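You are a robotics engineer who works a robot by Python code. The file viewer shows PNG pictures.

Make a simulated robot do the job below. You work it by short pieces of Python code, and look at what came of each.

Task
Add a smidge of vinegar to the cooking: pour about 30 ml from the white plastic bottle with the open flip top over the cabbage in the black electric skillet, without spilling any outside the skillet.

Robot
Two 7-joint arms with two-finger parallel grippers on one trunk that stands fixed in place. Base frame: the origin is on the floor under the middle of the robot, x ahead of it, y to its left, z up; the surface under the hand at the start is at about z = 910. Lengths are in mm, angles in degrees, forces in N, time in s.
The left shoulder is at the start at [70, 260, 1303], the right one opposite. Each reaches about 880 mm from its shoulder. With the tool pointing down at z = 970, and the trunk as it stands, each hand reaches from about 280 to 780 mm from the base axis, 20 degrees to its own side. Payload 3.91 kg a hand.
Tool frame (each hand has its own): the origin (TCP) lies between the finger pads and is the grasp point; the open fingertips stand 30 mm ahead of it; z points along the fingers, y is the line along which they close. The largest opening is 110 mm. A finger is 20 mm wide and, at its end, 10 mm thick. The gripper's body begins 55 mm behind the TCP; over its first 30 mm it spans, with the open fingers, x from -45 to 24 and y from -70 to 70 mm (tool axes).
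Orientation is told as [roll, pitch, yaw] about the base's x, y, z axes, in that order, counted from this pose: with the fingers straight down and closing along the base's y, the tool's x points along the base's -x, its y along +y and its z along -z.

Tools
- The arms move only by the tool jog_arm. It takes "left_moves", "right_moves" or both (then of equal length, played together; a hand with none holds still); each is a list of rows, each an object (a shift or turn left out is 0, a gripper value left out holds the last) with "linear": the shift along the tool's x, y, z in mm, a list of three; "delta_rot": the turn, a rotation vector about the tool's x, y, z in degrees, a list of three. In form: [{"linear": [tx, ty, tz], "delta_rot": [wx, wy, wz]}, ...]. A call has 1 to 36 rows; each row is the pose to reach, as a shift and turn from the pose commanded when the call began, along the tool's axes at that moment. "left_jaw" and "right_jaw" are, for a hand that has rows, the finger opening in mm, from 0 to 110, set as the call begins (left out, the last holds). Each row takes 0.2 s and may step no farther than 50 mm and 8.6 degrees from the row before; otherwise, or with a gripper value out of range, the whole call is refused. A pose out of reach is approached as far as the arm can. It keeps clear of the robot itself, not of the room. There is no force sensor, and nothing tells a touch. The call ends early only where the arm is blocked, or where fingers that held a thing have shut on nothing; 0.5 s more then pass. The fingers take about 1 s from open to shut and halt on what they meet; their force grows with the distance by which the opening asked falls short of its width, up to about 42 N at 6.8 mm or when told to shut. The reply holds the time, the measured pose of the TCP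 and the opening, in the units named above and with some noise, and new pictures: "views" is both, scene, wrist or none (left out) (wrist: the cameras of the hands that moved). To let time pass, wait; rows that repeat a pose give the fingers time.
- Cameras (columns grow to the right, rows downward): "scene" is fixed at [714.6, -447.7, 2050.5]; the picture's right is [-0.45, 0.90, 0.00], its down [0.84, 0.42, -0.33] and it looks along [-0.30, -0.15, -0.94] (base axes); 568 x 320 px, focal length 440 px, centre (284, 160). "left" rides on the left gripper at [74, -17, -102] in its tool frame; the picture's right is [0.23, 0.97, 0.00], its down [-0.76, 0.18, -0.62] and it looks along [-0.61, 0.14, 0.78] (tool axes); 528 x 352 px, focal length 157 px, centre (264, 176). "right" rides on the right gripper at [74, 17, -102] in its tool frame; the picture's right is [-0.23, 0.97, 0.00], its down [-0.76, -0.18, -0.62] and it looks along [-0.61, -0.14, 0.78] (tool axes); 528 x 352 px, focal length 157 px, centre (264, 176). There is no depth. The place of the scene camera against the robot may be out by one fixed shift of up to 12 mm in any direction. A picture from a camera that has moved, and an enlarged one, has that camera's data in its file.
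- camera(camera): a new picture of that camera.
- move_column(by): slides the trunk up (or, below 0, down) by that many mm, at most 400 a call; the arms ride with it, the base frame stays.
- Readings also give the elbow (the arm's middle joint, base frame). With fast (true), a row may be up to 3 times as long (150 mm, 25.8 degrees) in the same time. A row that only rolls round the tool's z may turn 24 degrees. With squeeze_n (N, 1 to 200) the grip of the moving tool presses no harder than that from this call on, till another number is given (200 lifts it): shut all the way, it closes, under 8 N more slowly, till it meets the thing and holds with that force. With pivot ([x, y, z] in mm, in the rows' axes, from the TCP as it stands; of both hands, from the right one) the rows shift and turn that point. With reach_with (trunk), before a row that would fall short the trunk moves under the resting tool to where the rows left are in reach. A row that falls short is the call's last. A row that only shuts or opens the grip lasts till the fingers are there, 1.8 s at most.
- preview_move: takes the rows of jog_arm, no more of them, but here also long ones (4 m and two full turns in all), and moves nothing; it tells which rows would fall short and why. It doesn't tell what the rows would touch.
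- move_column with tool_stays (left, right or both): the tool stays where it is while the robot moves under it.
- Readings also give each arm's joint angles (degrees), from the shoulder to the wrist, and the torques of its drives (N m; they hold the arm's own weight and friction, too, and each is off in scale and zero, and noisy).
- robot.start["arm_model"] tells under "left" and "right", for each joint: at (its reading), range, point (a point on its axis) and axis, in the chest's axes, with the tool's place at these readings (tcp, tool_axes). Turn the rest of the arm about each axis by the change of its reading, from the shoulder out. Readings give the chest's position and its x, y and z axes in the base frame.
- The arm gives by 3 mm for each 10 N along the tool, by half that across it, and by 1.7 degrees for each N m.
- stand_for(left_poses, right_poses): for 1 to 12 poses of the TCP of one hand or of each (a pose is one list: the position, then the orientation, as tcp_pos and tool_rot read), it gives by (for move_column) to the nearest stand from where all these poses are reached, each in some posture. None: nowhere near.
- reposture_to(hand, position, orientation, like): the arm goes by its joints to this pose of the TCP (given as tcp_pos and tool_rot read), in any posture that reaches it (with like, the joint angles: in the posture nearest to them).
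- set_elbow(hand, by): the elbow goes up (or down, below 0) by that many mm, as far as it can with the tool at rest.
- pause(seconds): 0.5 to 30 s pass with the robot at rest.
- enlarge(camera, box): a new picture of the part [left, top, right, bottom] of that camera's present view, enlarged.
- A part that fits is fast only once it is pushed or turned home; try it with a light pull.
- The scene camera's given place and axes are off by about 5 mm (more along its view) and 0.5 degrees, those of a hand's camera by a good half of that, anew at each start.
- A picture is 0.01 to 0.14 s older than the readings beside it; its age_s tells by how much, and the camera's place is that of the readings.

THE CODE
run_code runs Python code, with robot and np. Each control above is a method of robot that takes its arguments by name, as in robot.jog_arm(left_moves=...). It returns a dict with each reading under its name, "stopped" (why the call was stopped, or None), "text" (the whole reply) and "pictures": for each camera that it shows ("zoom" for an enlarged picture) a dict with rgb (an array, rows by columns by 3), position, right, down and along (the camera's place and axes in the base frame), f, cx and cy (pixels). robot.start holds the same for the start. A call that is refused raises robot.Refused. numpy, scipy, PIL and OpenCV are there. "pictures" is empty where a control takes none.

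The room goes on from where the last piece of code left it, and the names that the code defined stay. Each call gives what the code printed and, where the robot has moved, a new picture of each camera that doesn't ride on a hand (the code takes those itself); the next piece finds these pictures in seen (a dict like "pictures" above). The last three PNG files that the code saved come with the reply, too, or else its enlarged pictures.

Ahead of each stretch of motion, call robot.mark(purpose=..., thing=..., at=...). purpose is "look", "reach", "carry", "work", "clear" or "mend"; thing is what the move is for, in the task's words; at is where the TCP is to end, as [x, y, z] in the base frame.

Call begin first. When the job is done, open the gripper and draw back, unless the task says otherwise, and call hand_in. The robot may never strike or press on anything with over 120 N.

Request:
begin()

```text
The code runs in /workdir/runs/start0.
clock: 0.0
left_tcp_pos: [453.2, -52.7, 1365.0]
left_tool_rot: [0.1, 0.0, 0.0]
left_width: 110.1
left_joint angles: [155.2, -13.2, -131.4, 81.9, -30.2, 69.4, -159.5]
left_joint torques: [11.56, 10.35, -0.46, -5.98, -0.17, 0.04, -0.09]
left_elbow: [243.4, 154.0, 1623.4]
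right_tcp_pos: [423.1, -471.1, 1320.7]
right_tool_rot: [0.0, 0.0, 0.0]
right_width: 109.9
right_joint angles: [-13.9, 140.1, 19.4, 102.1, -75.3, 46.4, 123.7]
right_joint torques: [15.18, 14.97, 5.21, -6.3, 0.07, -0.06, -0.03]
right_elbow: [171.4, -495.2, 1586.6]
trunk travel left (down, up): [-813.0, 127.0]
chest position: [1.4, -1.0, 1302.9]
chest axes: [[1.0, 0.0002, -0.0001], [-0.0002, 1.0, 0.0002], [0.0001, -0.0002, 1.0]]
at 0 s; pictures: scene
```

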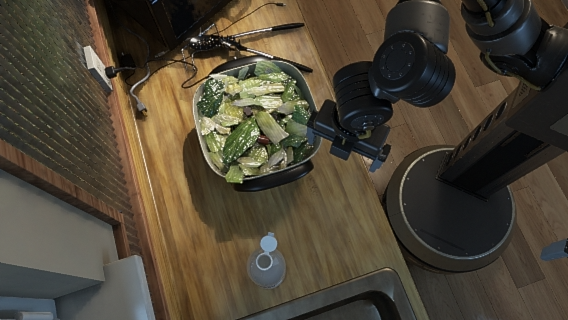

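```python
from PIL import Image
import json
print({k:(v if k not in('pictures',) else list(v.keys())) for k,v in robot.start.items()})
def save(p,name,s=1):
    im=Image.fromarray(p['rgb'])
    if s!=1: im=im.resize((int(im.width*s),int(im.height*s)),Image.LANCZOS)
    im.save(name)
P={}
for c in ['scene','left','right']:
    r=robot.camera(camera=c); p=r['pictures'][c]; P[c]=p
    print(c,{k:v for k,v in p.items() if k!='rgb'})
    save(p,c+'.png',2)
```

```text
{'stopped': None, 'text': 'clock: 0.0\nleft_tcp_pos: [453.2, -52.7, 1365.0]\nleft_tool_rot: [0.1, 0.0, 0.0]\nleft_width: 110.1\nleft_joint angles: [155.2, -13.2, -131.4, 81.9, -30.2, 69.4, -159.5]\nleft_joint torques: [11.56, 10.35, -0.46, -5.98, -0.17, 0.04, -0.09]\nleft_elbow: [243.4, 154.0, 1623.4]\nright_tcp_pos: [423.1, -471.1, 1320.7]\nright_tool_rot: [0.0, 0.0, 0.0]\nright_width: 109.9\nright_joint angles: [-13.9, 140.1, 19.4, 102.1, -75.3, 46.4, 123.7]\nright_joint torques: [15.18, 14.97, 5.21, -6.3, 0.07, -0.06, -0.03]\nright_elbow: [171.4, -495.2, 1586.6]\ntrunk travel left (down, up): [-813.0, 127.0]\nchest position: [1.4, -1.0, 1302.9]\nchest axes: [[1.0, 0.0002, -0.0001], [-0.0002, 1.0, 0.0002], [0.0001, -0.0002, 1.0]]', 'clock': 0.0, 'left_tcp_pos': [453.2, -52.7, 1365.0], 'left_tool_rot': [0.1, 0.0, 0.0], 'left_width': 110.1, 'left_joint angles': [155.2, -13.2, -131.4, 81.9, -30.2, 69.4, -159.5], 'left_joint torques': [11.56, 10.35, -0.46, -5.98, -0.17, 0.04, -0.09], 'left_elbow': [243.4, 154.0, 1623.4], 'right_tcp_pos': [423.1, -471.1, 1320.7], 'right_tool_rot': [0.0, 0.0, 0.0], 'right_width': 109.9, 'right_joint angles': [-13.9, 140.1, 19.4, 102.1, -75.3, 46.4, 123.7], 'right_joint torques': [15.18, 14.97, 5.21, -6.3, 0.07, -0.06, -0.03], 'right_elbow': [171.4, -495.2, 1586.6], 'trunk travel left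 (down, up)': [-813.0, 127.0], 'chest position': [1.4, -1.0, 1302.9], 'chest axes': [[1.0, 0.0002, -0.0001], [-0.0002, 1.0, 0.0002], [0.0001, -0.0002, 1.0]], 'pictures': ['scene', 'right', 'left'], 'arm_model': {'left': {'at': [155.23, -13.17, -131.45, 81.93, -30.24, 69.41, -159.51], 'range': [[-66.0, 170.0], [-23.0, 147.0], [-147.0, 147.0], [2.0, 144.0], [-84.0, 84.0], [-115.0, 115.0], [-172.0, 172.0]], 'point': [[69.8, 188.1, 0.0], [69.8, 260.5, 0.0], [116.1, 234.6, 100.4], [240.6, 151.7, 321.2], [385.8, -27.2, 279.7], [453.8, -52.6, 252.5], [453.8, -52.6, 197.5]], 'axis': [[0.0, -1.0, 0.0002], [-0.908, 0.0001, 0.4189], [-0.4079, 0.2276, -0.8842], [0.7438, 0.6445, -0.1772], [-0.3295, 0.1229, -0.9361], [0.3497, 0.9369, -0.0001], [0.0, 0.0001, 1.0]], 'slides': [False, False, False, False, False, False, False], 'tcp': [453.8, -52.6, 62.5], 'tool_axes': [[-1.0, -0.0004, 0.0], [-0.0004, 1.0, -0.0001], [0.0, -0.0001, -1.0]]}, 'right': {'at': [-13.93, 140.08, 19.43, 102.09, -75.27, 46.36, 123.71], 'range': [[-66.0, 170.0], [-23.0, 147.0], [-147.0, 147.0], [2.0, 144.0], [-84.0, 84.0], [-115.0, 115.0], [-172.0, 172.0]], 'point': [[69.8, -187.5, 0.1], [69.8, -259.8, 0.1], [90.8, -332.7, 84.7], [169.6, -494.7, 281.3], [391.9, -423.4, 263.1], [423.1, -470.1, 209.6], [423.1, -470.1, 154.6]], 'axis': [[0.0, -1.0, 0.0002], [-0.9706, 0.0001, 0.2406], [0.1846, -0.6415, 0.7446], [-0.1773, 0.7234, 0.6672], [0.3829, -0.5738, 0.7239], [0.8317, 0.5552, 0.0001], [0.0003, -0.0003, -1.0]], 'slides': [False, False, False, False, False, False, False], 'tcp': [423.1, -470.1, 19.6], 'tool_axes': [[-1.0, -0.0002, -0.0003], [-0.0002, 1.0, -0.0003], [0.0003, -0.0003, -1.0]]}}}
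scene {'position': array([ 714.6, -447.7, 2050.5]), 'right': array([-0.4453,  0.8954,  0.    ]), 'down': array([ 0.8437,  0.4196, -0.3349]), 'along': array([-0.2999, -0.1491, -0.9422]), 'f': 439.6, 'cx': 284.0, 'cy': 160.0, 'age_s': 0.046}
left {'position': array([ 381.1,  -70.4, 1467.8]), 'right': array([-0.2252,  0.9743,  0.0015]), 'down': array([0.763 , 0.1754, 0.6221]), 'along': array([ 0.6059,  0.1414, -0.7829]), 'f': 156.9, 'cx': 264.0, 'cy': 176.0, 'age_s': 0.021}
right {'position': array([ 350. , -453.1, 1426.3]), 'right': array([2.266e-01, 9.739e-01, 4.000e-04]), 'down': array([ 0.7625, -0.1777,  0.6222]), 'along': array([ 0.606 , -0.1407, -0.7829]), 'f': 156.9, 'cx': 264.0, 'cy': 176.0, 'age_s': 0.03}
at 0 s; pictures: scene.png, left.png, right.png
```

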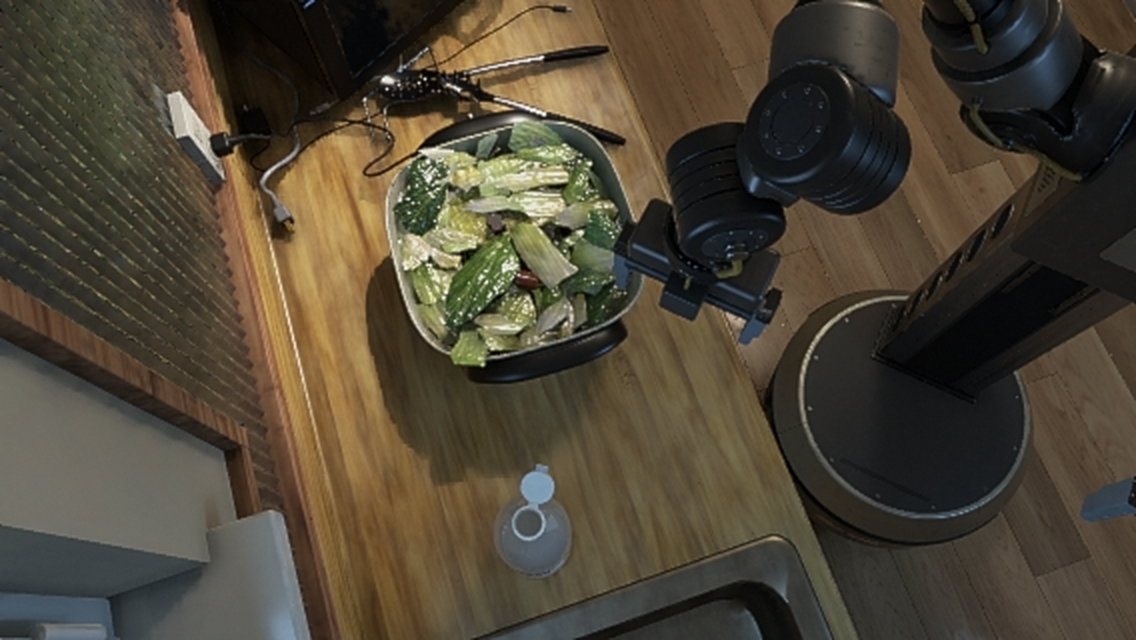

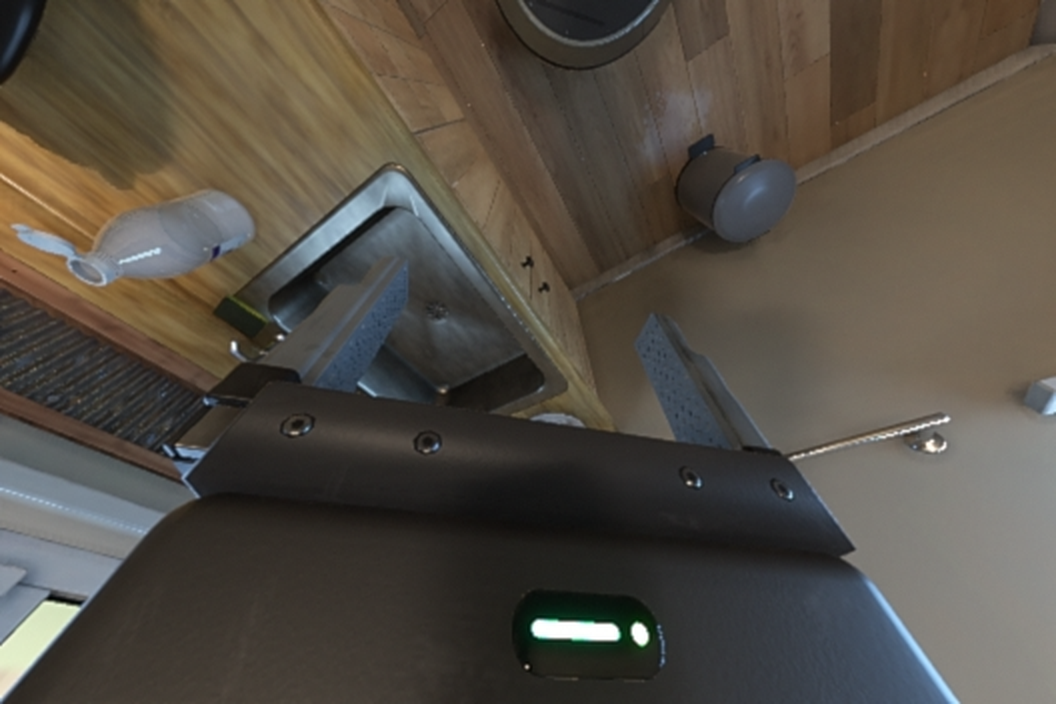

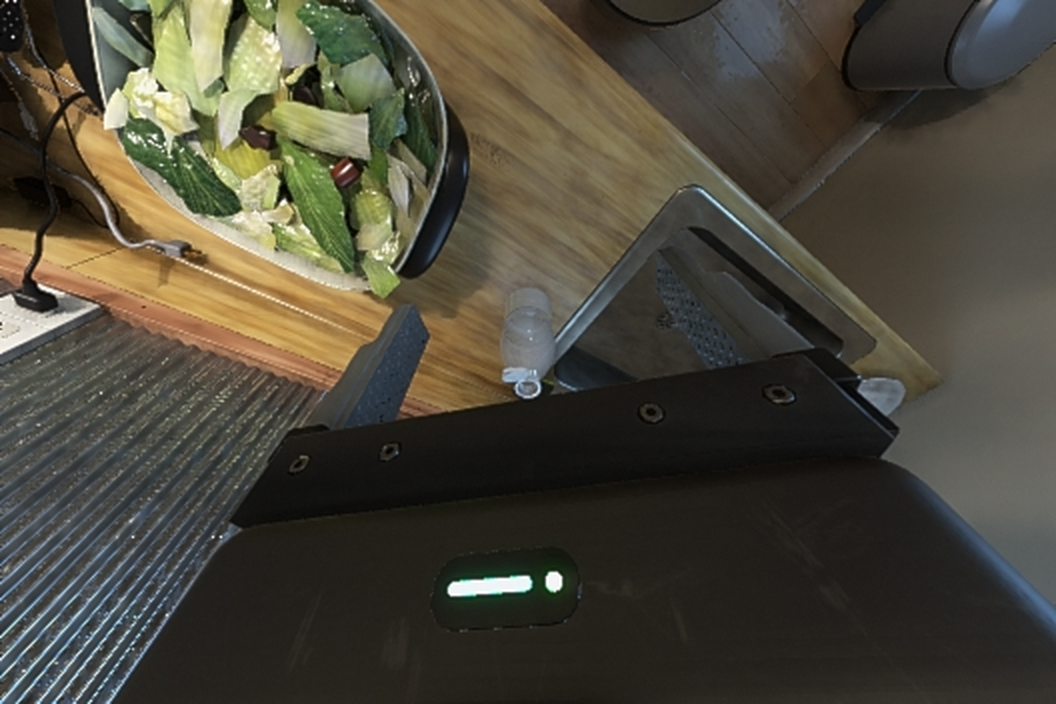

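```python
Z={}
for c,box in [('scene',[230,222,305,297]),('left',[0,70,135,160]),('right',[225,130,305,210])]:
    r=robot.enlarge(camera=c,box=box); p=r['pictures']['zoom']; Z[c]=p
    print(c,p['rgb'].shape,{k:v for k,v in p.items() if k!='rgb'})
    save(p,'z'+c+'.png',2 if p['rgb'].shape[1]<600 else 1)
```

```text
scene (320, 568, 3) {'position': array([ 714.6, -447.7, 2050.5]), 'right': array([-0.4453,  0.8954,  0.    ]), 'down': array([ 0.8437,  0.4196, -0.3349]), 'along': array([-0.2999, -0.1491, -0.9422]), 'f': 1875.6, 'cx': 354.4, 'cy': -264.5, 'age_s': 0.046}
left (352, 528, 3) {'position': array([ 381.1,  -70.4, 1467.8]), 'right': array([-0.2252,  0.9743,  0.0015]), 'down': array([0.763 , 0.1754, 0.6221]), 'along': array([ 0.6059,  0.1414, -0.7829]), 'f': 613.8, 'cx': 1032.5, 'cy': 414.6, 'age_s': 0.021}
right (352, 528, 3) {'position': array([ 350. , -453.1, 1426.3]), 'right': array([2.266e-01, 9.739e-01, 4.000e-04]), 'down': array([ 0.7625, -0.1777,  0.6222]), 'along': array([ 0.606 , -0.1407, -0.7829]), 'f': 690.6, 'cx': 259.6, 'cy': 202.4, 'age_s': 0.03}
at 0 s; pictures: zscene.png, zleft.png, zright.png
```

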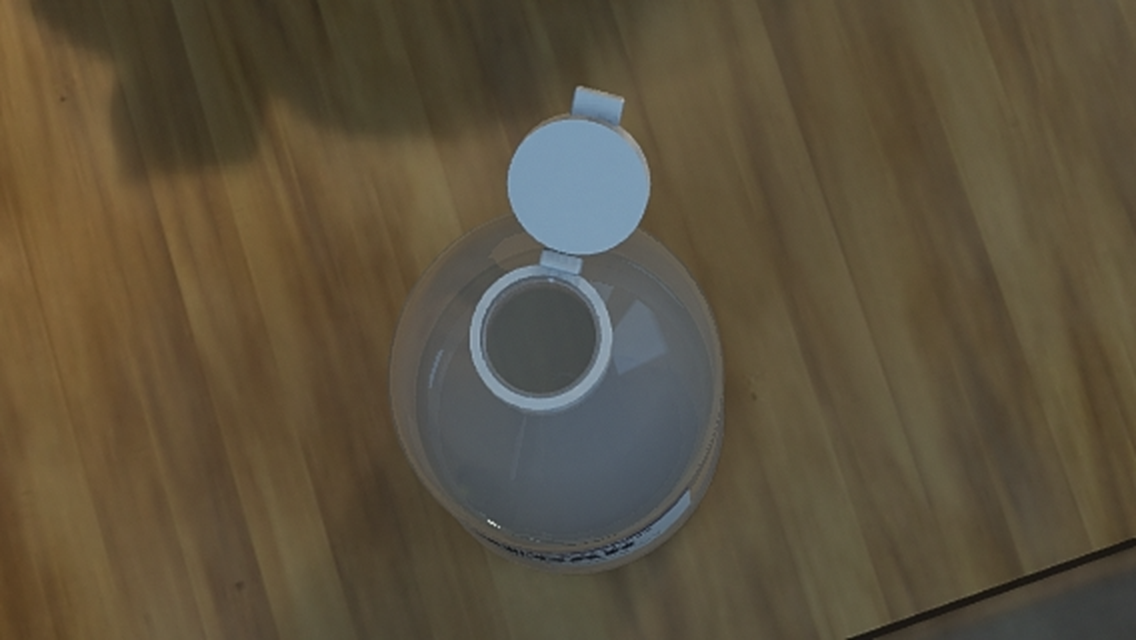

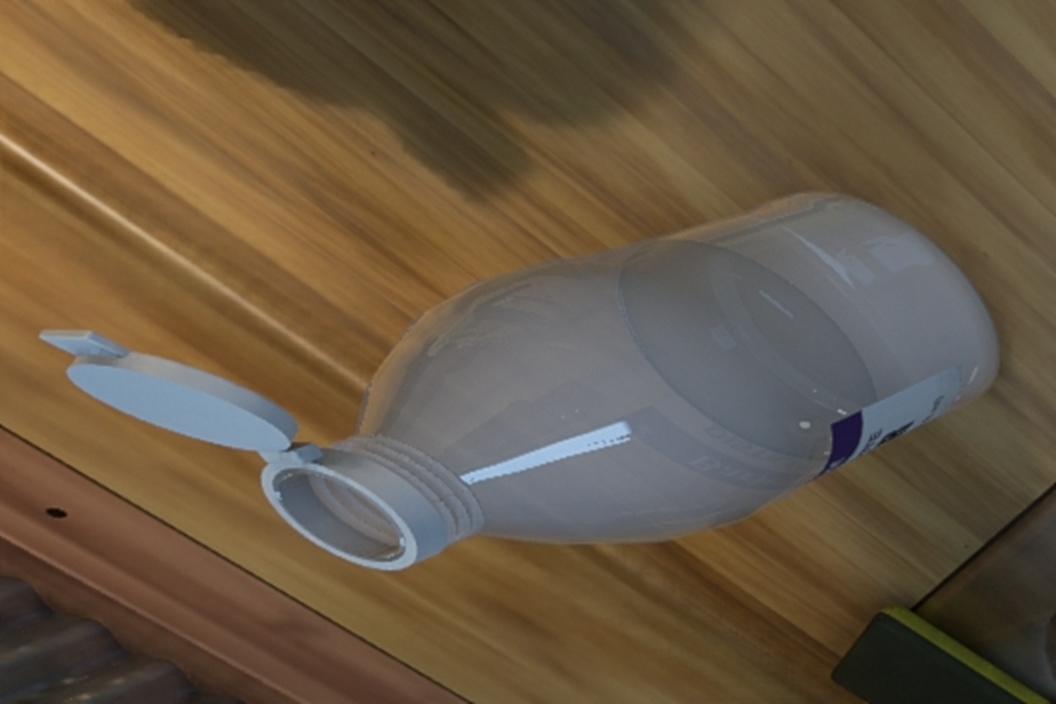

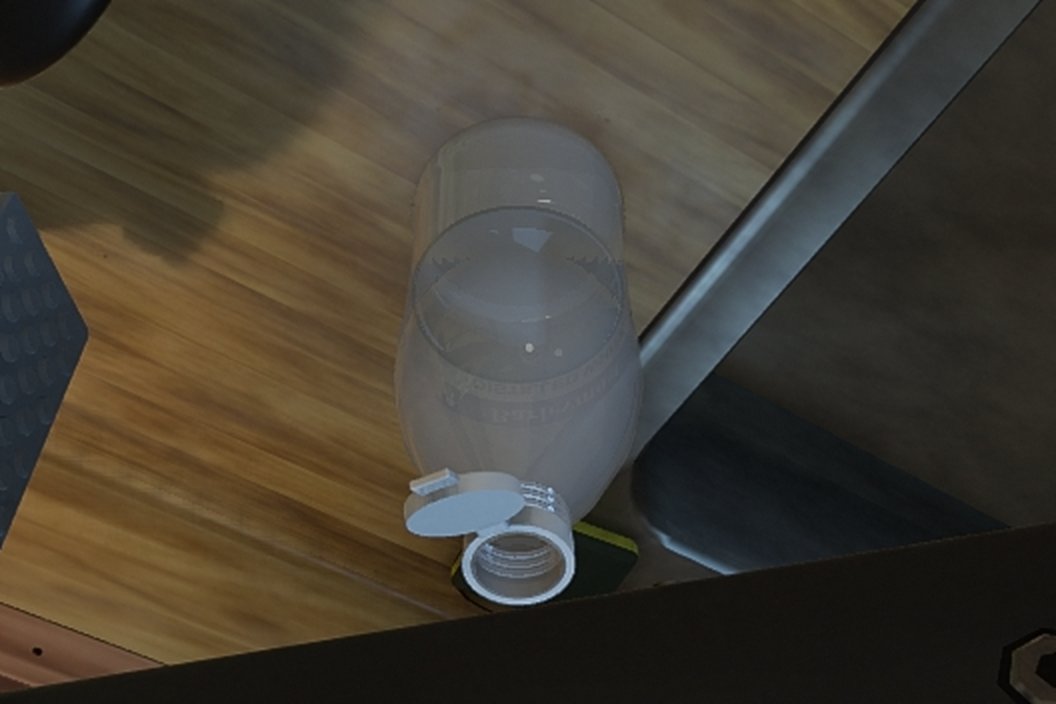

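```python
np.set_printoptions(precision=2,suppress=True,linewidth=150)
def ray(p,u,v):
    d=p['along']+p['right']*(u-p['cx'])/p['f']+p['down']*(v-p['cy'])/p['f']
    return np.array(p['position']),d/np.linalg.norm(d)
def tri(obs):
    A=np.zeros((3,3));b=np.zeros(3);R=[ray(*o) for o in obs]
    for o,d in R:
        M=np.eye(3)-np.outer(d,d);A+=M;b+=M@o
    x=np.linalg.solve(A,b)
    return x,[round(float(np.linalg.norm(np.cross(x-o,d))),1) for o,d in R]
def onz(p,u,v,z):
    o,d=ray(p,u,v);return o+d*(z-o[2])/d[2]
def proj(p,X):
    X=np.asarray(X,float)-p['position'];z=X@p['along']
    return np.stack([p['cx']+p['f']*(X@p['right'])/z,p['cy']+p['f']*(X@p['down'])/z],-1)
S,L,R_=Z['scene'],Z['left'],Z['right']
print('mouth',tri([(S,541/2,338/2),(L,339/2,510/2),(R_,519/2,564/2)]),tri([(L,339/2,510/2),(R_,519/2,564/2)]))
print('lid',tri([(S,579/2,186/2),(L,180/2,406/2),(R_,464/2,512/2)]),tri([(L,180/2,406/2),(R_,464/2,512/2)]))
print('tab',tri([(S,601/2,92/2),(L,62/2,334/2),(R_,430/2,476/2)]))
print('liq',tri([(L,748/2,350/2),(R_,519/2,292/2)]))
print('sink corner',tri([(P['scene'],779/2,536/2),(P['left'],392/2,163/2),(P['right'],692/2,185/2)]))
print('red',tri([(P['scene'],527/2,280/2),(P['right'],345/2,172/2)]))
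print('dark',tri([(P['scene'],496/2,222/2),(P['right'],257/2,137/2)]))
for c,box in [('scene',[180,45,335,200]),('right',[10,0,250,160])]:
    r=robot.enlarge(camera=c,box=box); p=r['pictures']['zoom']; Z[c+'_sk']=p
    save(p,'sk'+c+'.png',2)
```

```text
mouth (array([ 639.06, -525.5 , 1129.91]), [5.5, 0.6, 5.1]) (array([ 636.15, -519.62, 1133.63]), [0.4, 0.4])
lid (array([ 604.66, -532.91, 1141.42]), [5.5, 1.4, 4.7]) (array([ 603.07, -527.63, 1144.17]), [0.8, 0.8])
tab (array([ 583.55, -537.11, 1149.34]), [6.1, 1.9, 5.3])
liq (array([ 633.84, -518.97,  993.08]), [1.1, 1.1])
sink corner (array([ 494.29, -253.25,  926.82]), [9.2, 2.4, 7.4])
red (array([ 360.71, -680.15, 1007.67]), [4.6, 4.6])
dark (array([ 307.45, -754.39, 1008.5 ]), [5.0, 5.0])
at 0 s; pictures: skscene.png, skright.png
```

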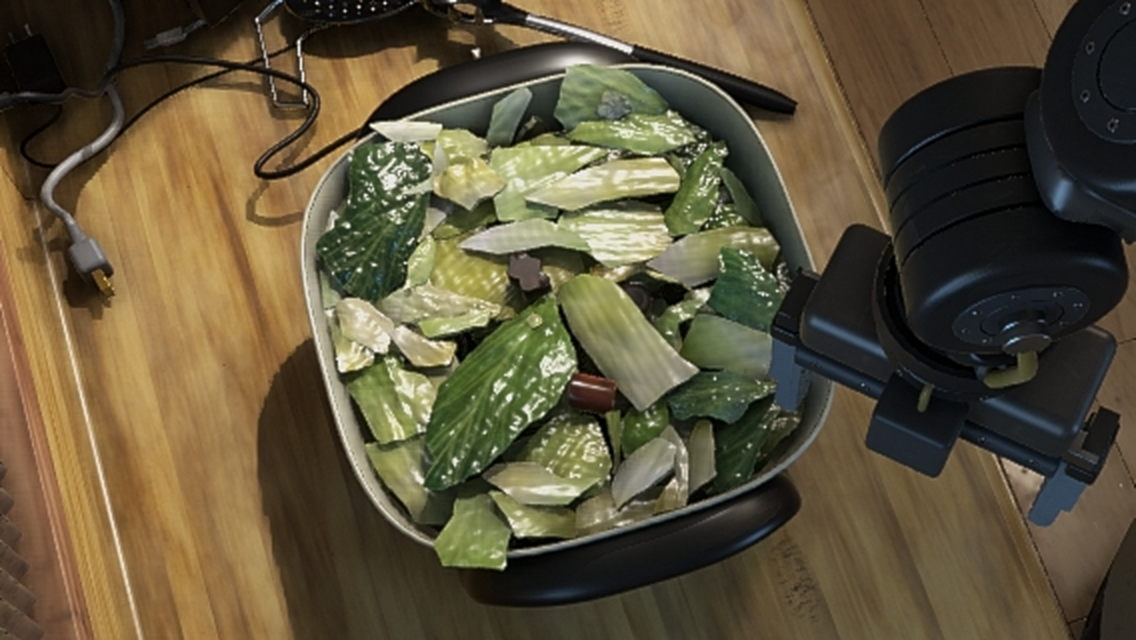

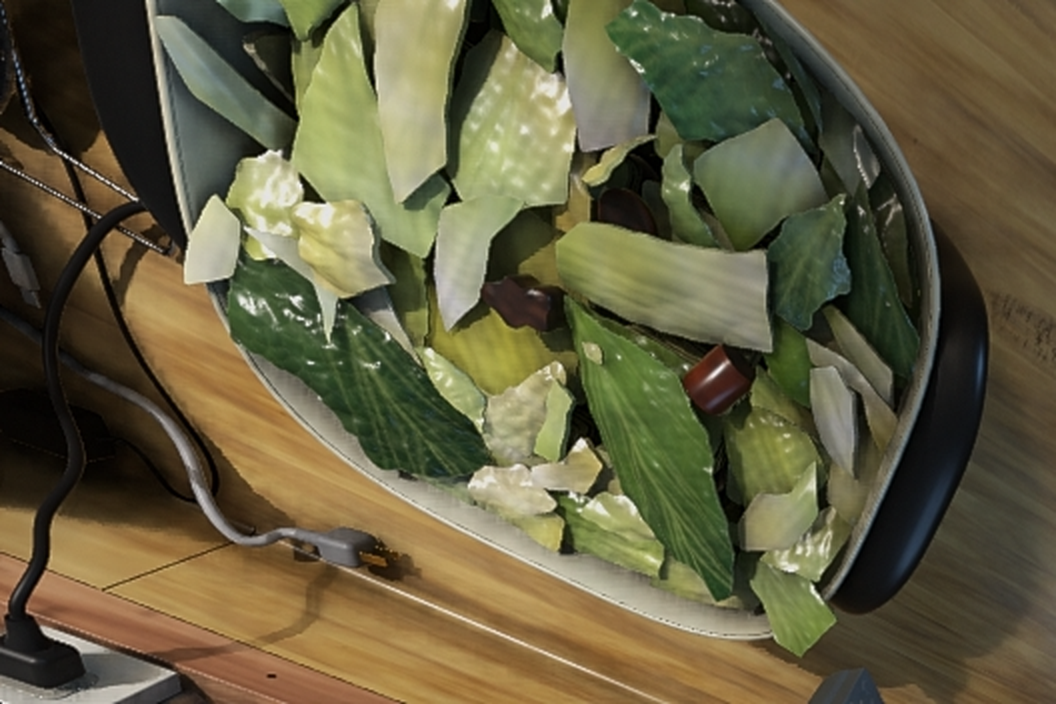

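```python
SS,RS=Z['scene_sk'],Z['right_sk']
pairs={'red':((592,392),(716,380)),'anise':((527,272),(520,304)),'speck':((536,320),(592,353)),'leaftip':((430,490),(727,600)),'ovleaf':((505,570),(836,620)),'ovleaf2':((442,566),(801,656)),'stemA':((699,371),(767,251)),'stemB':((641,410),(772,352)),'purp':((459,245),(446,331)),'wh':((370,124),(186,283)),'plug':((110,293),(388,566))}
for k,(a,b) in pairs.items():
    o1,d1=ray(SS,a[0]/2,a[1]/2);o2,d2=ray(RS,b[0]/2,b[1]/2)
    x,e=tri([(SS,a[0]/2,a[1]/2),(RS,b[0]/2,b[1]/2)])
    n=np.cross(d1,d2);n/=np.linalg.norm(n)
    print(k,x,e,n,(o2-o1)@n)
m=np.array([636.15,-519.62,1133.63])
print(m-onz(S,541/2,338/2,m[2]))
import cv2
def ortho(p,z,x0=0,x1=1000,y0=-1200,y1=0,s=1,shift=np.zeros(3)):
    xs=np.arange(x1,x0,-1/s);ys=np.arange(y1,y0,-1/s)
    X,Y=np.meshgrid(xs,ys,indexing='ij')
    uv=proj(p,np.stack([X,Y,np.full_like(X,z)],-1)-shift).astype(np.float32)
    im=cv2.remap(p['rgb'],uv[...,0]-.5,uv[...,1]-.5,cv2.INTER_CUBIC)
    for x in range(x0,x1,100):
        cv2.line(im,(0,int((x1-x)*s)),(im.shape[1],int((x1-x)*s)),(255,255,255),1);cv2.putText(im,str(x),(2,int((x1-x)*s)-2),0,.45,(255,255,0))
    for y in range(y0,y1,100):
        cv2.line(im,(int((y1-y)*s),0),(int((y1-y)*s),im.shape[0]),(255,255,255),1);cv2.putText(im,str(y),(int((y1-y)*s)+2,12),0,.45,(255,255,0))
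    return im
Image.fromarray(ortho(P['scene'],910,shift=np.array([-4,9,0]))).save('o910.png')
Image.fromarray(ortho(P['scene'],1020,shift=np.array([-4,9,0]))).save('o1020.png')
```

```text
red [ 361.31 -680.12 1008.29] [5.1, 5.1] [-0.59 -0.72  0.36] -10.195654405550574
anise [ 308.29 -755.05 1009.79] [5.2, 5.2] [-0.72 -0.53  0.44] -10.308287420746579
speck [ 335.18 -733.8  1010.95] [5.0, 5.0] [-0.68 -0.6   0.42] -10.078925032590245
leaftip [ 467.65 -731.72 1029.75] [5.9, 5.9] [-0.56 -0.75  0.35] -11.849266327072701
ovleaf [ 492.3  -666.84 1039.41] [4.8, 4.8] [-0.45 -0.84  0.29] -9.556494688198107
ovleaf2 [ 507.95 -698.94 1042.89] [5.9, 5.9] [-0.49 -0.82  0.31] -11.748930412513156
stemA [ 317.35 -627.27 1002.8 ] [5.8, 5.8] [-0.54 -0.77  0.34] -11.633306357475616
stemB [ 356.49 -647.92 1002.02] [5.9, 5.9] [-0.53 -0.78  0.34] -11.736503088072046
purp [ 308.87 -804.75 1004.49] [5.1, 5.1] [-0.75 -0.48  0.46] -10.290055411660138
wh [ 266.53 -891.45 1025.16] [4.6, 4.6] [-0.81 -0.31  0.49] -9.257733943263343
plug [  416.57 -1024.02   933.05] [4.0, 4.0] [-0.75 -0.49  0.45] -8.09621424261129
[-2.03 10.97  0.  ]
at 0 s; pictures: o910.png, o1020.png
```

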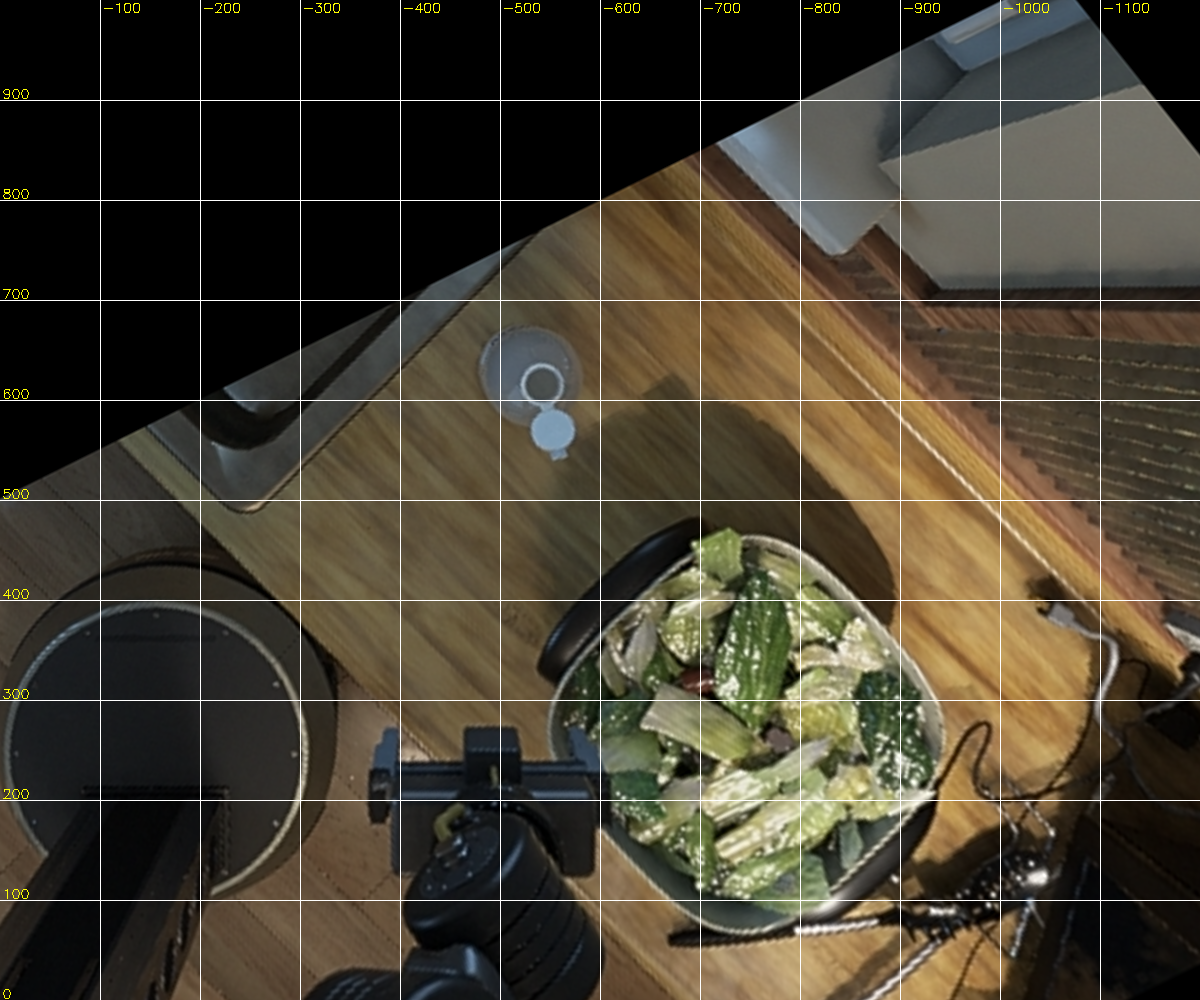

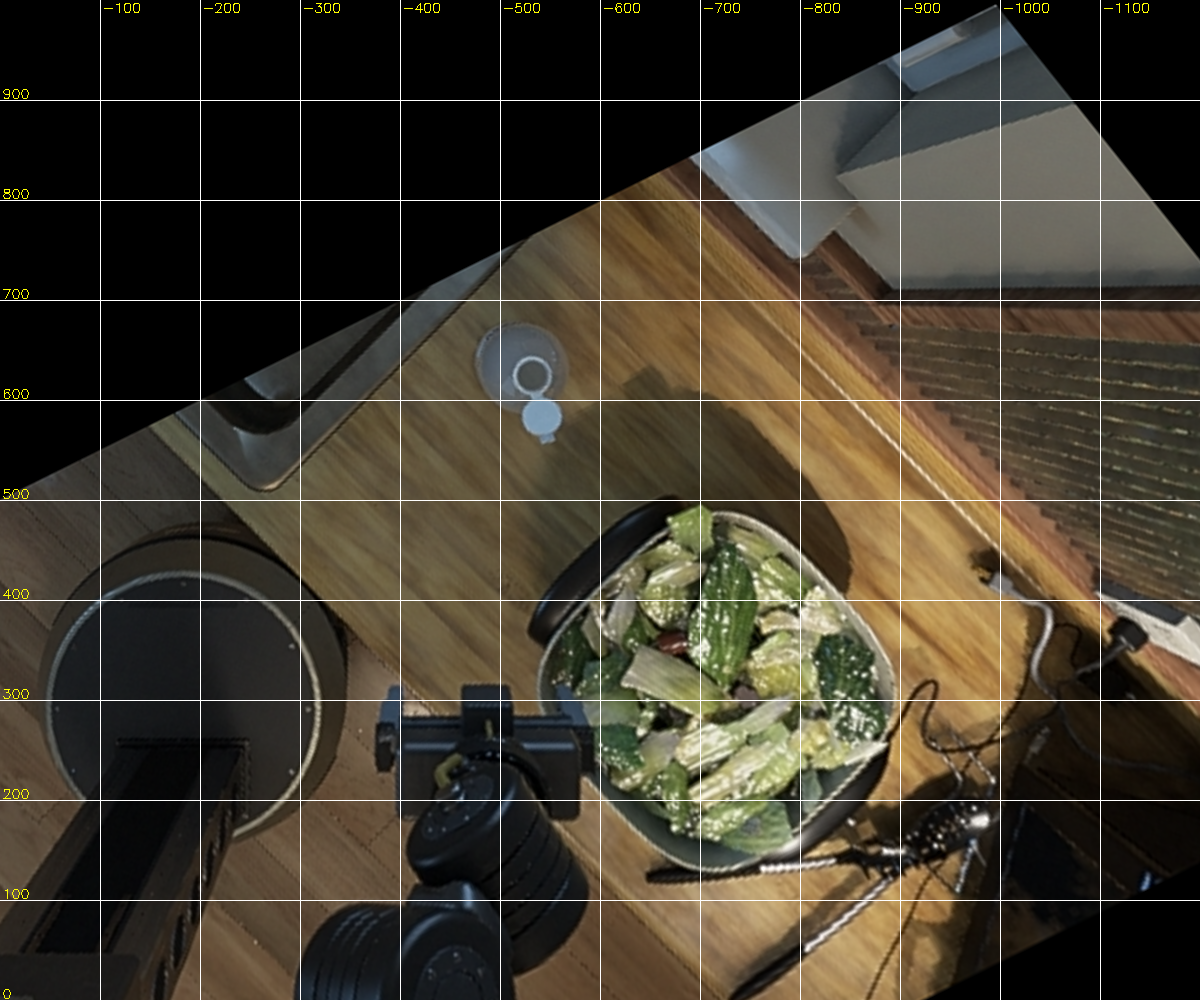

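```python
def rectify(p,C,zs=(890,1160),w=60,s=4,up=np.array([0,0,1.])):
    d=np.array(C,float)-p['position'];d-=up*(d@up);d/=np.linalg.norm(d)
    e=np.cross(d,up)
    zz=np.arange(zs[1],zs[0],-1/s);aa=np.arange(-w,w,1/s)
    ZZ,AA=np.meshgrid(zz,aa,indexing='ij')
    X=np.array([C[0],C[1],0])+ZZ[...,None]*up+AA[...,None]*e
    uv=proj(p,X).astype(np.float32)
    return cv2.remap(p['rgb'],uv[...,0]-.5,uv[...,1]-.5,cv2.INTER_CUBIC)
def enh(im,g=1.8):
    return np.clip(im.astype(float)*g,0,255).astype(np.uint8)
for nm,c,box in [('l1','left',[25,95,113,153]),('l2','left',[55,88,143,146]),('r1','right',[220,140,308,198])]:
    Z[nm]=robot.enlarge(camera=c,box=box)['pictures']['zoom']
    Image.fromarray(enh(Z[nm]['rgb'],1.7)).resize((528*3,352*3),Image.BICUBIC).save(nm+'.png')
```

```text
at 0 s; pictures: l1.png, l2.png, r1.png
```

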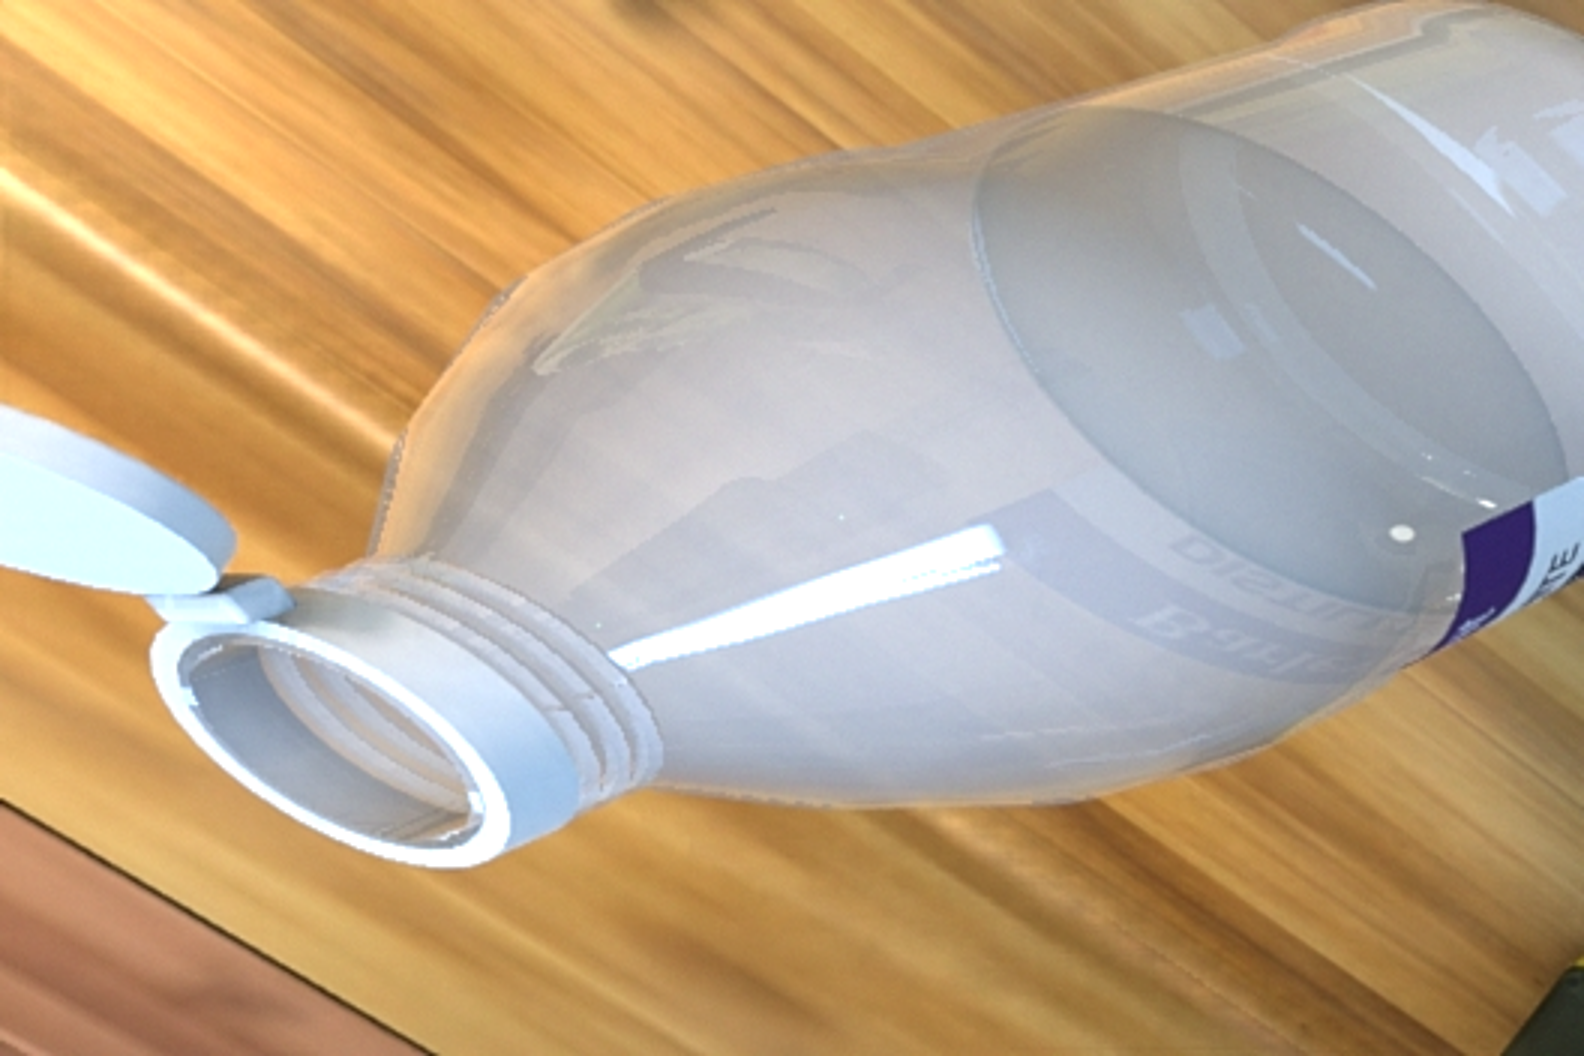

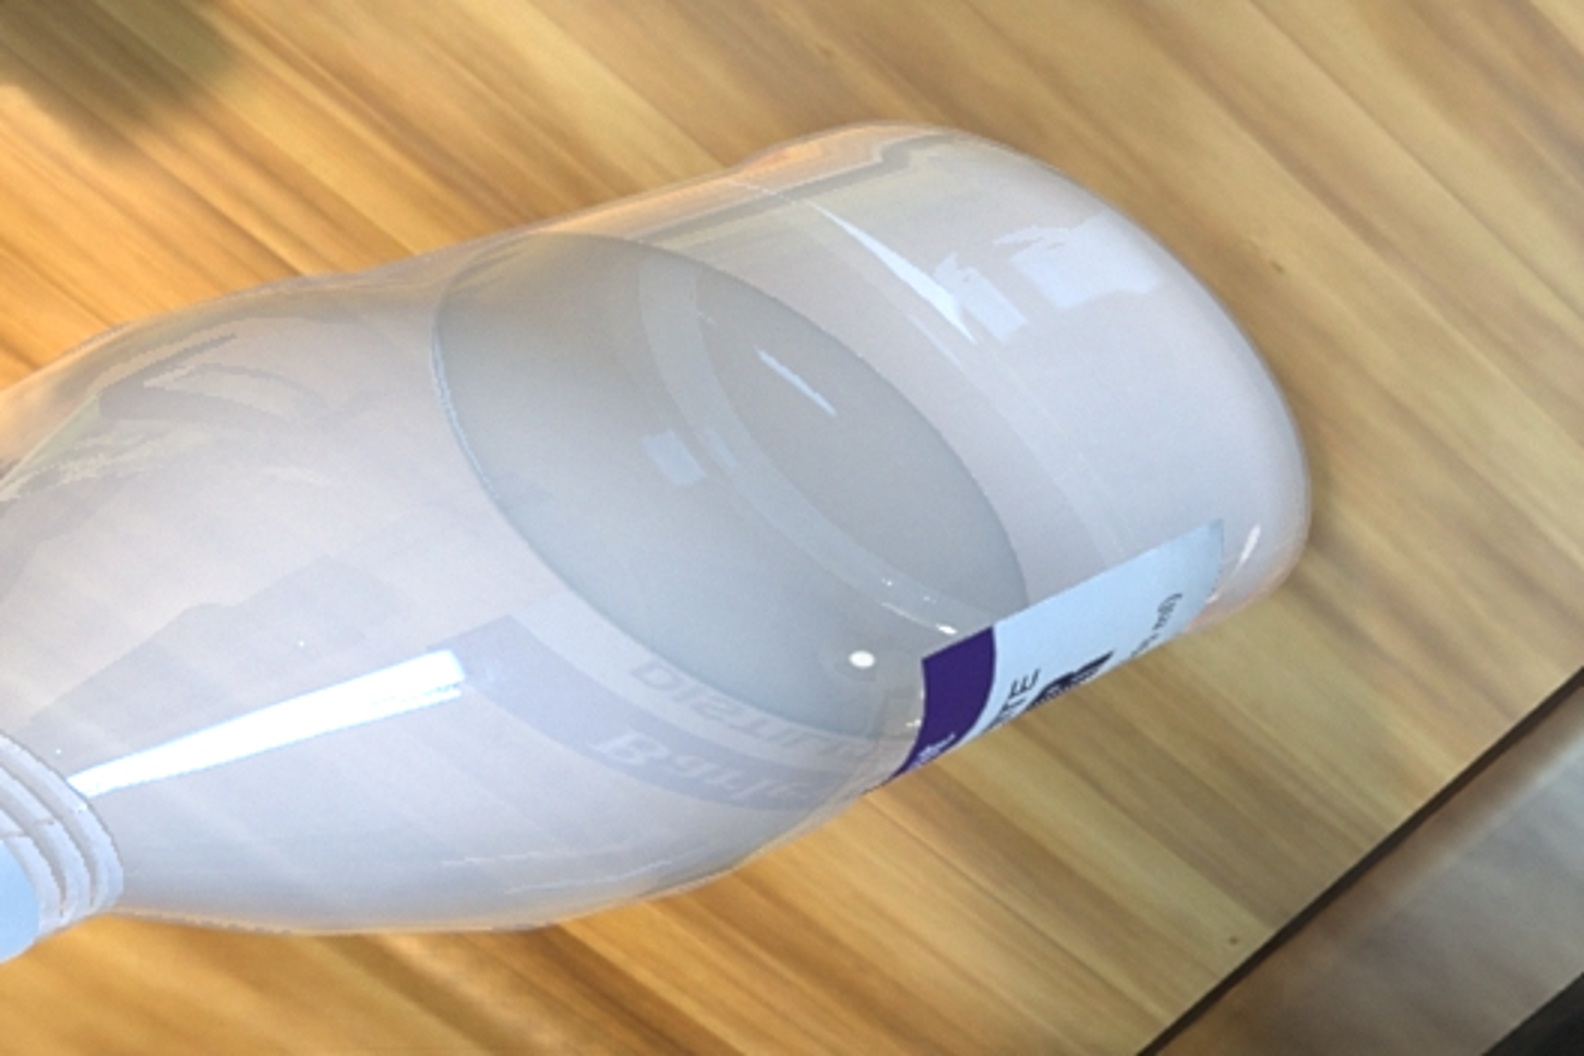

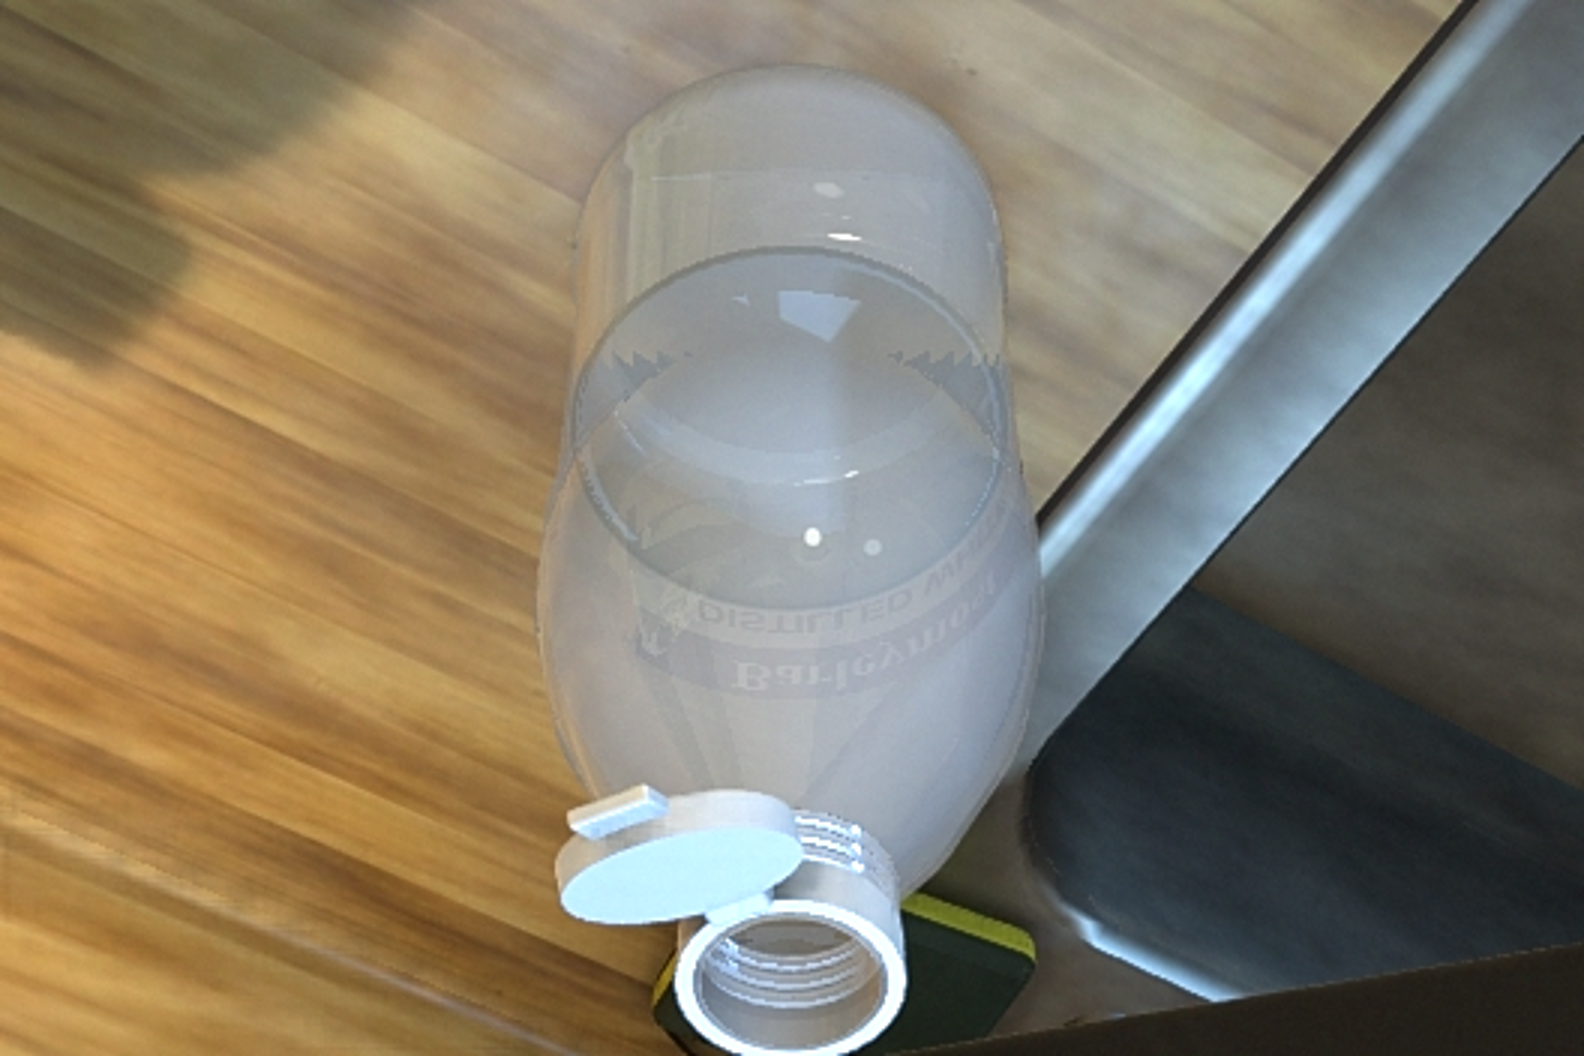

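```python
from scipy.optimize import least_squares, brentq
from scipy.spatial.transform import Rotation as Rot
def circ_res(par,obs):
    out=[]
    for p,pts,s in obs:
        for u,v in pts:
            X=onz(p,u/s,v/s,par[2]);out.append(np.hypot(X[0]-par[0],X[1]-par[1])-par[3])
    return np.array(out)
liq=[(Z['l2'],[(433,340),(447,280),(490,245),(560,233),(660,250),(760,292),(860,360),(940,440),(1000,525),(1026,600),(860,738),(760,710),(660,655),(560,575),(480,475),(445,400)],3),
     (Z['r1'],[(790,246),(700,265),(620,322),(578,395),(578,470),(620,545),(700,595),(790,610),(880,595),(960,545),(1003,460),(1003,400),(965,325),(880,265)],3)]
f=least_squares(circ_res,[636,-520,993,38],args=(liq,));print(f.x,np.std(f.fun))
mo=[(Z['l1'],[(151,655),(175,624),(230,618),(330,645),(420,705),(490,780),(511,830),(490,860),(440,867),(350,845),(250,785),(180,715)],3),
    (Z['r1'],[(676,985),(700,930),(800,899),(870,920),(906,978),(885,1030),(720,1043)],3)]
f=least_squares(circ_res,[636,-520,1133,17],args=(mo,));print(f.x,np.std(f.fun))
mi=[(Z['l1'],[(178,668),(200,640),(250,635),(330,662),(410,718),(465,780),(480,820),(460,843),(420,847),(340,823),(260,772),(198,712)],3),
    (Z['r1'],[(693,985),(720,935),(795,912),(860,930),(888,980),(860,1032),(790,1052),(720,1032)],3)]
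f=least_squares(circ_res,[636,-520,1133,17],args=(mi,));print(f.x,np.std(f.fun))
# counter points
print(tri([(L,374/2,152/2),(R_,105/2,258/2)]),tri([(Z['l2'],1277/3,266/3),(R_,0,0)])[1])
sil={'a':[(Z['l1'],[(368,555),(385,480),(402,430),(450,360),(510,285),(580,240),(650,203),(750,172),(830,153),(900,145),(1000,119),(1100,90),(1200,62),(1270,43)]),(Z['l2'],[(770,148),(830,128),(880,121),(940,127)])],
     'b':[(Z['l1'],[(650,787),(750,800),(850,808),(950,807),(1060,803),(1150,785),(1260,750),(1320,712),(1400,668)]),(Z['l2'],[(900,775),(1000,725),(1100,672),(1200,627),(1260,598),(1295,560),(1310,510)])],
     'c':[(Z['l2'],[(1020,155),(1100,205),(1180,280),(1250,365),(1295,440)])]}
C0=np.array([635,-519.5])
for z in [912,915,920,925,930,935,940,950,970,990,1010,1020,1030,1040,1050,1060,1070,1080,1090,1100,1110]:
    row=[]
    for k in sil:
        row.append(min(np.linalg.norm(onz(p,u/3,v/3,z)[:2]-C0) for p,pts in sil[k] for (u0,v0),(u1,v1) in zip(pts[:-1],pts[1:]) for u,v in np.linspace((u0,v0),(u1,v1),10)))
    print(z,np.array(row),round((row[0]+row[1])/2,1))
```

```text
[ 636.89 -520.02  992.27   40.23] 0.5080467448489162
[ 637.59 -519.76 1134.23   16.8 ] 1.044903095304775
[ 637.19 -519.84 1134.28   14.07] 1.0081952780110823
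(array([ 621.33, -699.05,  921.41]), [0.4, 0.4]) [86.6, 86.6]
912 [37.86 37.7  24.7 ] 37.8
915 [38.11 38.64 27.35] 38.4
920 [38.95 40.57 31.77] 39.8
925 [40.28 42.78 36.18] 41.5
930 [41.5  44.69 40.59] 43.1
935 [41.48 44.7  44.89] 43.1
940 [41.28 44.65 48.81] 43.0
950 [39.96 44.39 56.19] 42.2
970 [39.87 44.03 72.  ] 42.0
990 [39.73 44.34 88.68] 42.0
1010 [ 39.67  44.34 105.82] 42.0
1020 [ 39.81  44.21 114.49] 42.0
1030 [ 41.03  44.48 123.22] 42.8
1040 [ 41.22  44.84 131.99] 43.0
1050 [ 40.92  45.22 140.8 ] 43.1
1060 [ 39.41  43.91 149.63] 41.7
1070 [ 37.04  41.65 158.48] 39.3
1080 [ 32.86  37.4  167.36] 35.1
1090 [ 28.33  32.8  176.25] 30.6
1100 [ 22.5   26.74 185.16] 24.6
1110 [ 15.71  20.25 194.07] 18.0
at 0 s; pictures: none, as the robot has not moved
```

```python
R0=np.diag([-1.,1,-1])
def Rof(rpy): return Rot.from_euler('xyz',rpy,degrees=True).as_matrix()@R0
def rpyof(R): return Rot.from_matrix(R@R0.T).as_euler('xyz',degrees=True)
def Rside(phi,tilt=0):
    z=np.array([np.cos(np.radians(phi)),np.sin(np.radians(phi)),0]);x=np.array([0,0,1.])
    return np.stack([x,np.cross(z,x),z],1)@Rot.from_rotvec([0,0,-tilt],degrees=True).as_matrix()
cmd={'p':np.array([423.1,-471.1,1320.7]),'R':Rof([0,0,0])}
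def rows_of(poses):
    return [{'linear':(cmd['R'].T@(np.array(p,float)-cmd['p'])).tolist(),'delta_rot':Rot.from_matrix(cmd['R'].T@R).as_rotvec(degrees=True).tolist()} for p,R in poses]
def steps(poses):
    ps=[(cmd['p'],cmd['R'])]+list(poses)
    return max(np.linalg.norm(a[0]-b[0]) for a,b in zip(ps,ps[1:])),max(np.degrees(Rot.from_matrix(a[1].T@b[1]).magnitude()) for a,b in zip(ps,ps[1:]))
def ease(n,a=.25):
    t=(np.arange(n)+.5)/n;v=np.minimum(1,np.minimum(t,1-t)/a);return np.cumsum(v)/v.sum()
def slerp(Ra,Rb,s): return Ra@Rot.from_rotvec(Rot.from_matrix(Ra.T@Rb).as_rotvec()*s).as_matrix()
def bez(pts,s):
    pts=[np.array(p,float) for p in pts]
    while len(pts)>1: pts=[a+(b-a)*s for a,b in zip(pts,pts[1:])]
    return pts[0]
B=np.array([637.,-520,1040]);phi=-50
Rg=Rside(phi);pre=B-115*Rg[:,2]
path1=[(bez([cmd['p'],pre-70*Rg[:,2]+[0,0,20],pre],s),slerp(cmd['R'],Rg,s)) for s in ease(22,.2)]
print(steps(path1))
pv=robot.preview_move(right_moves=rows_of(path1+[(B,Rg),(B+[0,0,130],Rg),([400,-640,1190],Rside(-62,20)),([235,-745,1160],Rside(-72,50)),([230,-745,1125],Rside(-72,85))]))
print(pv['text'])
# rim
rimR=[(215,300),(270,385),(350,457),(450,520),(560,578),(670,625),(740,638),(860,545),(905,440),(935,340),(935,240),(900,160),(840,75),(780,10),(150,20),(165,140)]
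rimS=[(303,230),(310,320),(335,420),(370,500),(420,540),(540,555),(650,525),(760,482),(815,435),(810,260),(775,165),(730,100),(660,67),(520,85),(430,112),(330,172)]
SS2=dict(SS);SS2['position']=SS['position']+np.array([3,12,0])
for z in [1010,1020,1030,1040,1050]:
    a=np.array([onz(RS,u/2,v/2,z)[:2] for u,v in rimR]);b=np.array([onz(SS2,u/2,v/2,z)[:2] for u,v in rimS]);q=np.vstack([a,b])
    def res(x):
        d=(q-x[:2])@np.array([[np.cos(x[2]),-np.sin(x[2])],[np.sin(x[2]),np.cos(x[2])]])
        return (np.abs(d)**x[4]).sum(1)**(1/x[4])-x[3]
    f=least_squares(res,[320,-712,.7,155,4]);print(z,f.x,f.fun.std())
```

```text
(np.float64(29.066928768603287), np.float64(8.234382456871627))
right hand would fall short: row 7, 8, 9, 10, 11, 12, 13, 14, 15, 16, 17, 18, 19, 20, 21, 22, 23, 24, 25, 26, 27 (row 7: joint 2, 5 at its end (1 is at the shoulder); short by 17.0 mm and 6.0 degrees; another posture of the arm reaches the last pose; with reach_with the robot looks for a place from which the rows are in reach)
1010 [ 316.44 -720.13    0.72  159.47    3.21] 4.098799749579009
1020 [ 318.85 -715.29    0.73  156.69    3.22] 2.1395206219852376
1030 [ 321.3  -710.48    0.74  153.86    3.23] 1.2914495872213514
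1040 [ 323.79 -705.7     0.75  150.97    3.27] 2.8403394662275514
1050 [ 326.32 -700.95    0.76  148.02    3.32] 4.872166730005844
at 0 s; pictures: scene
```

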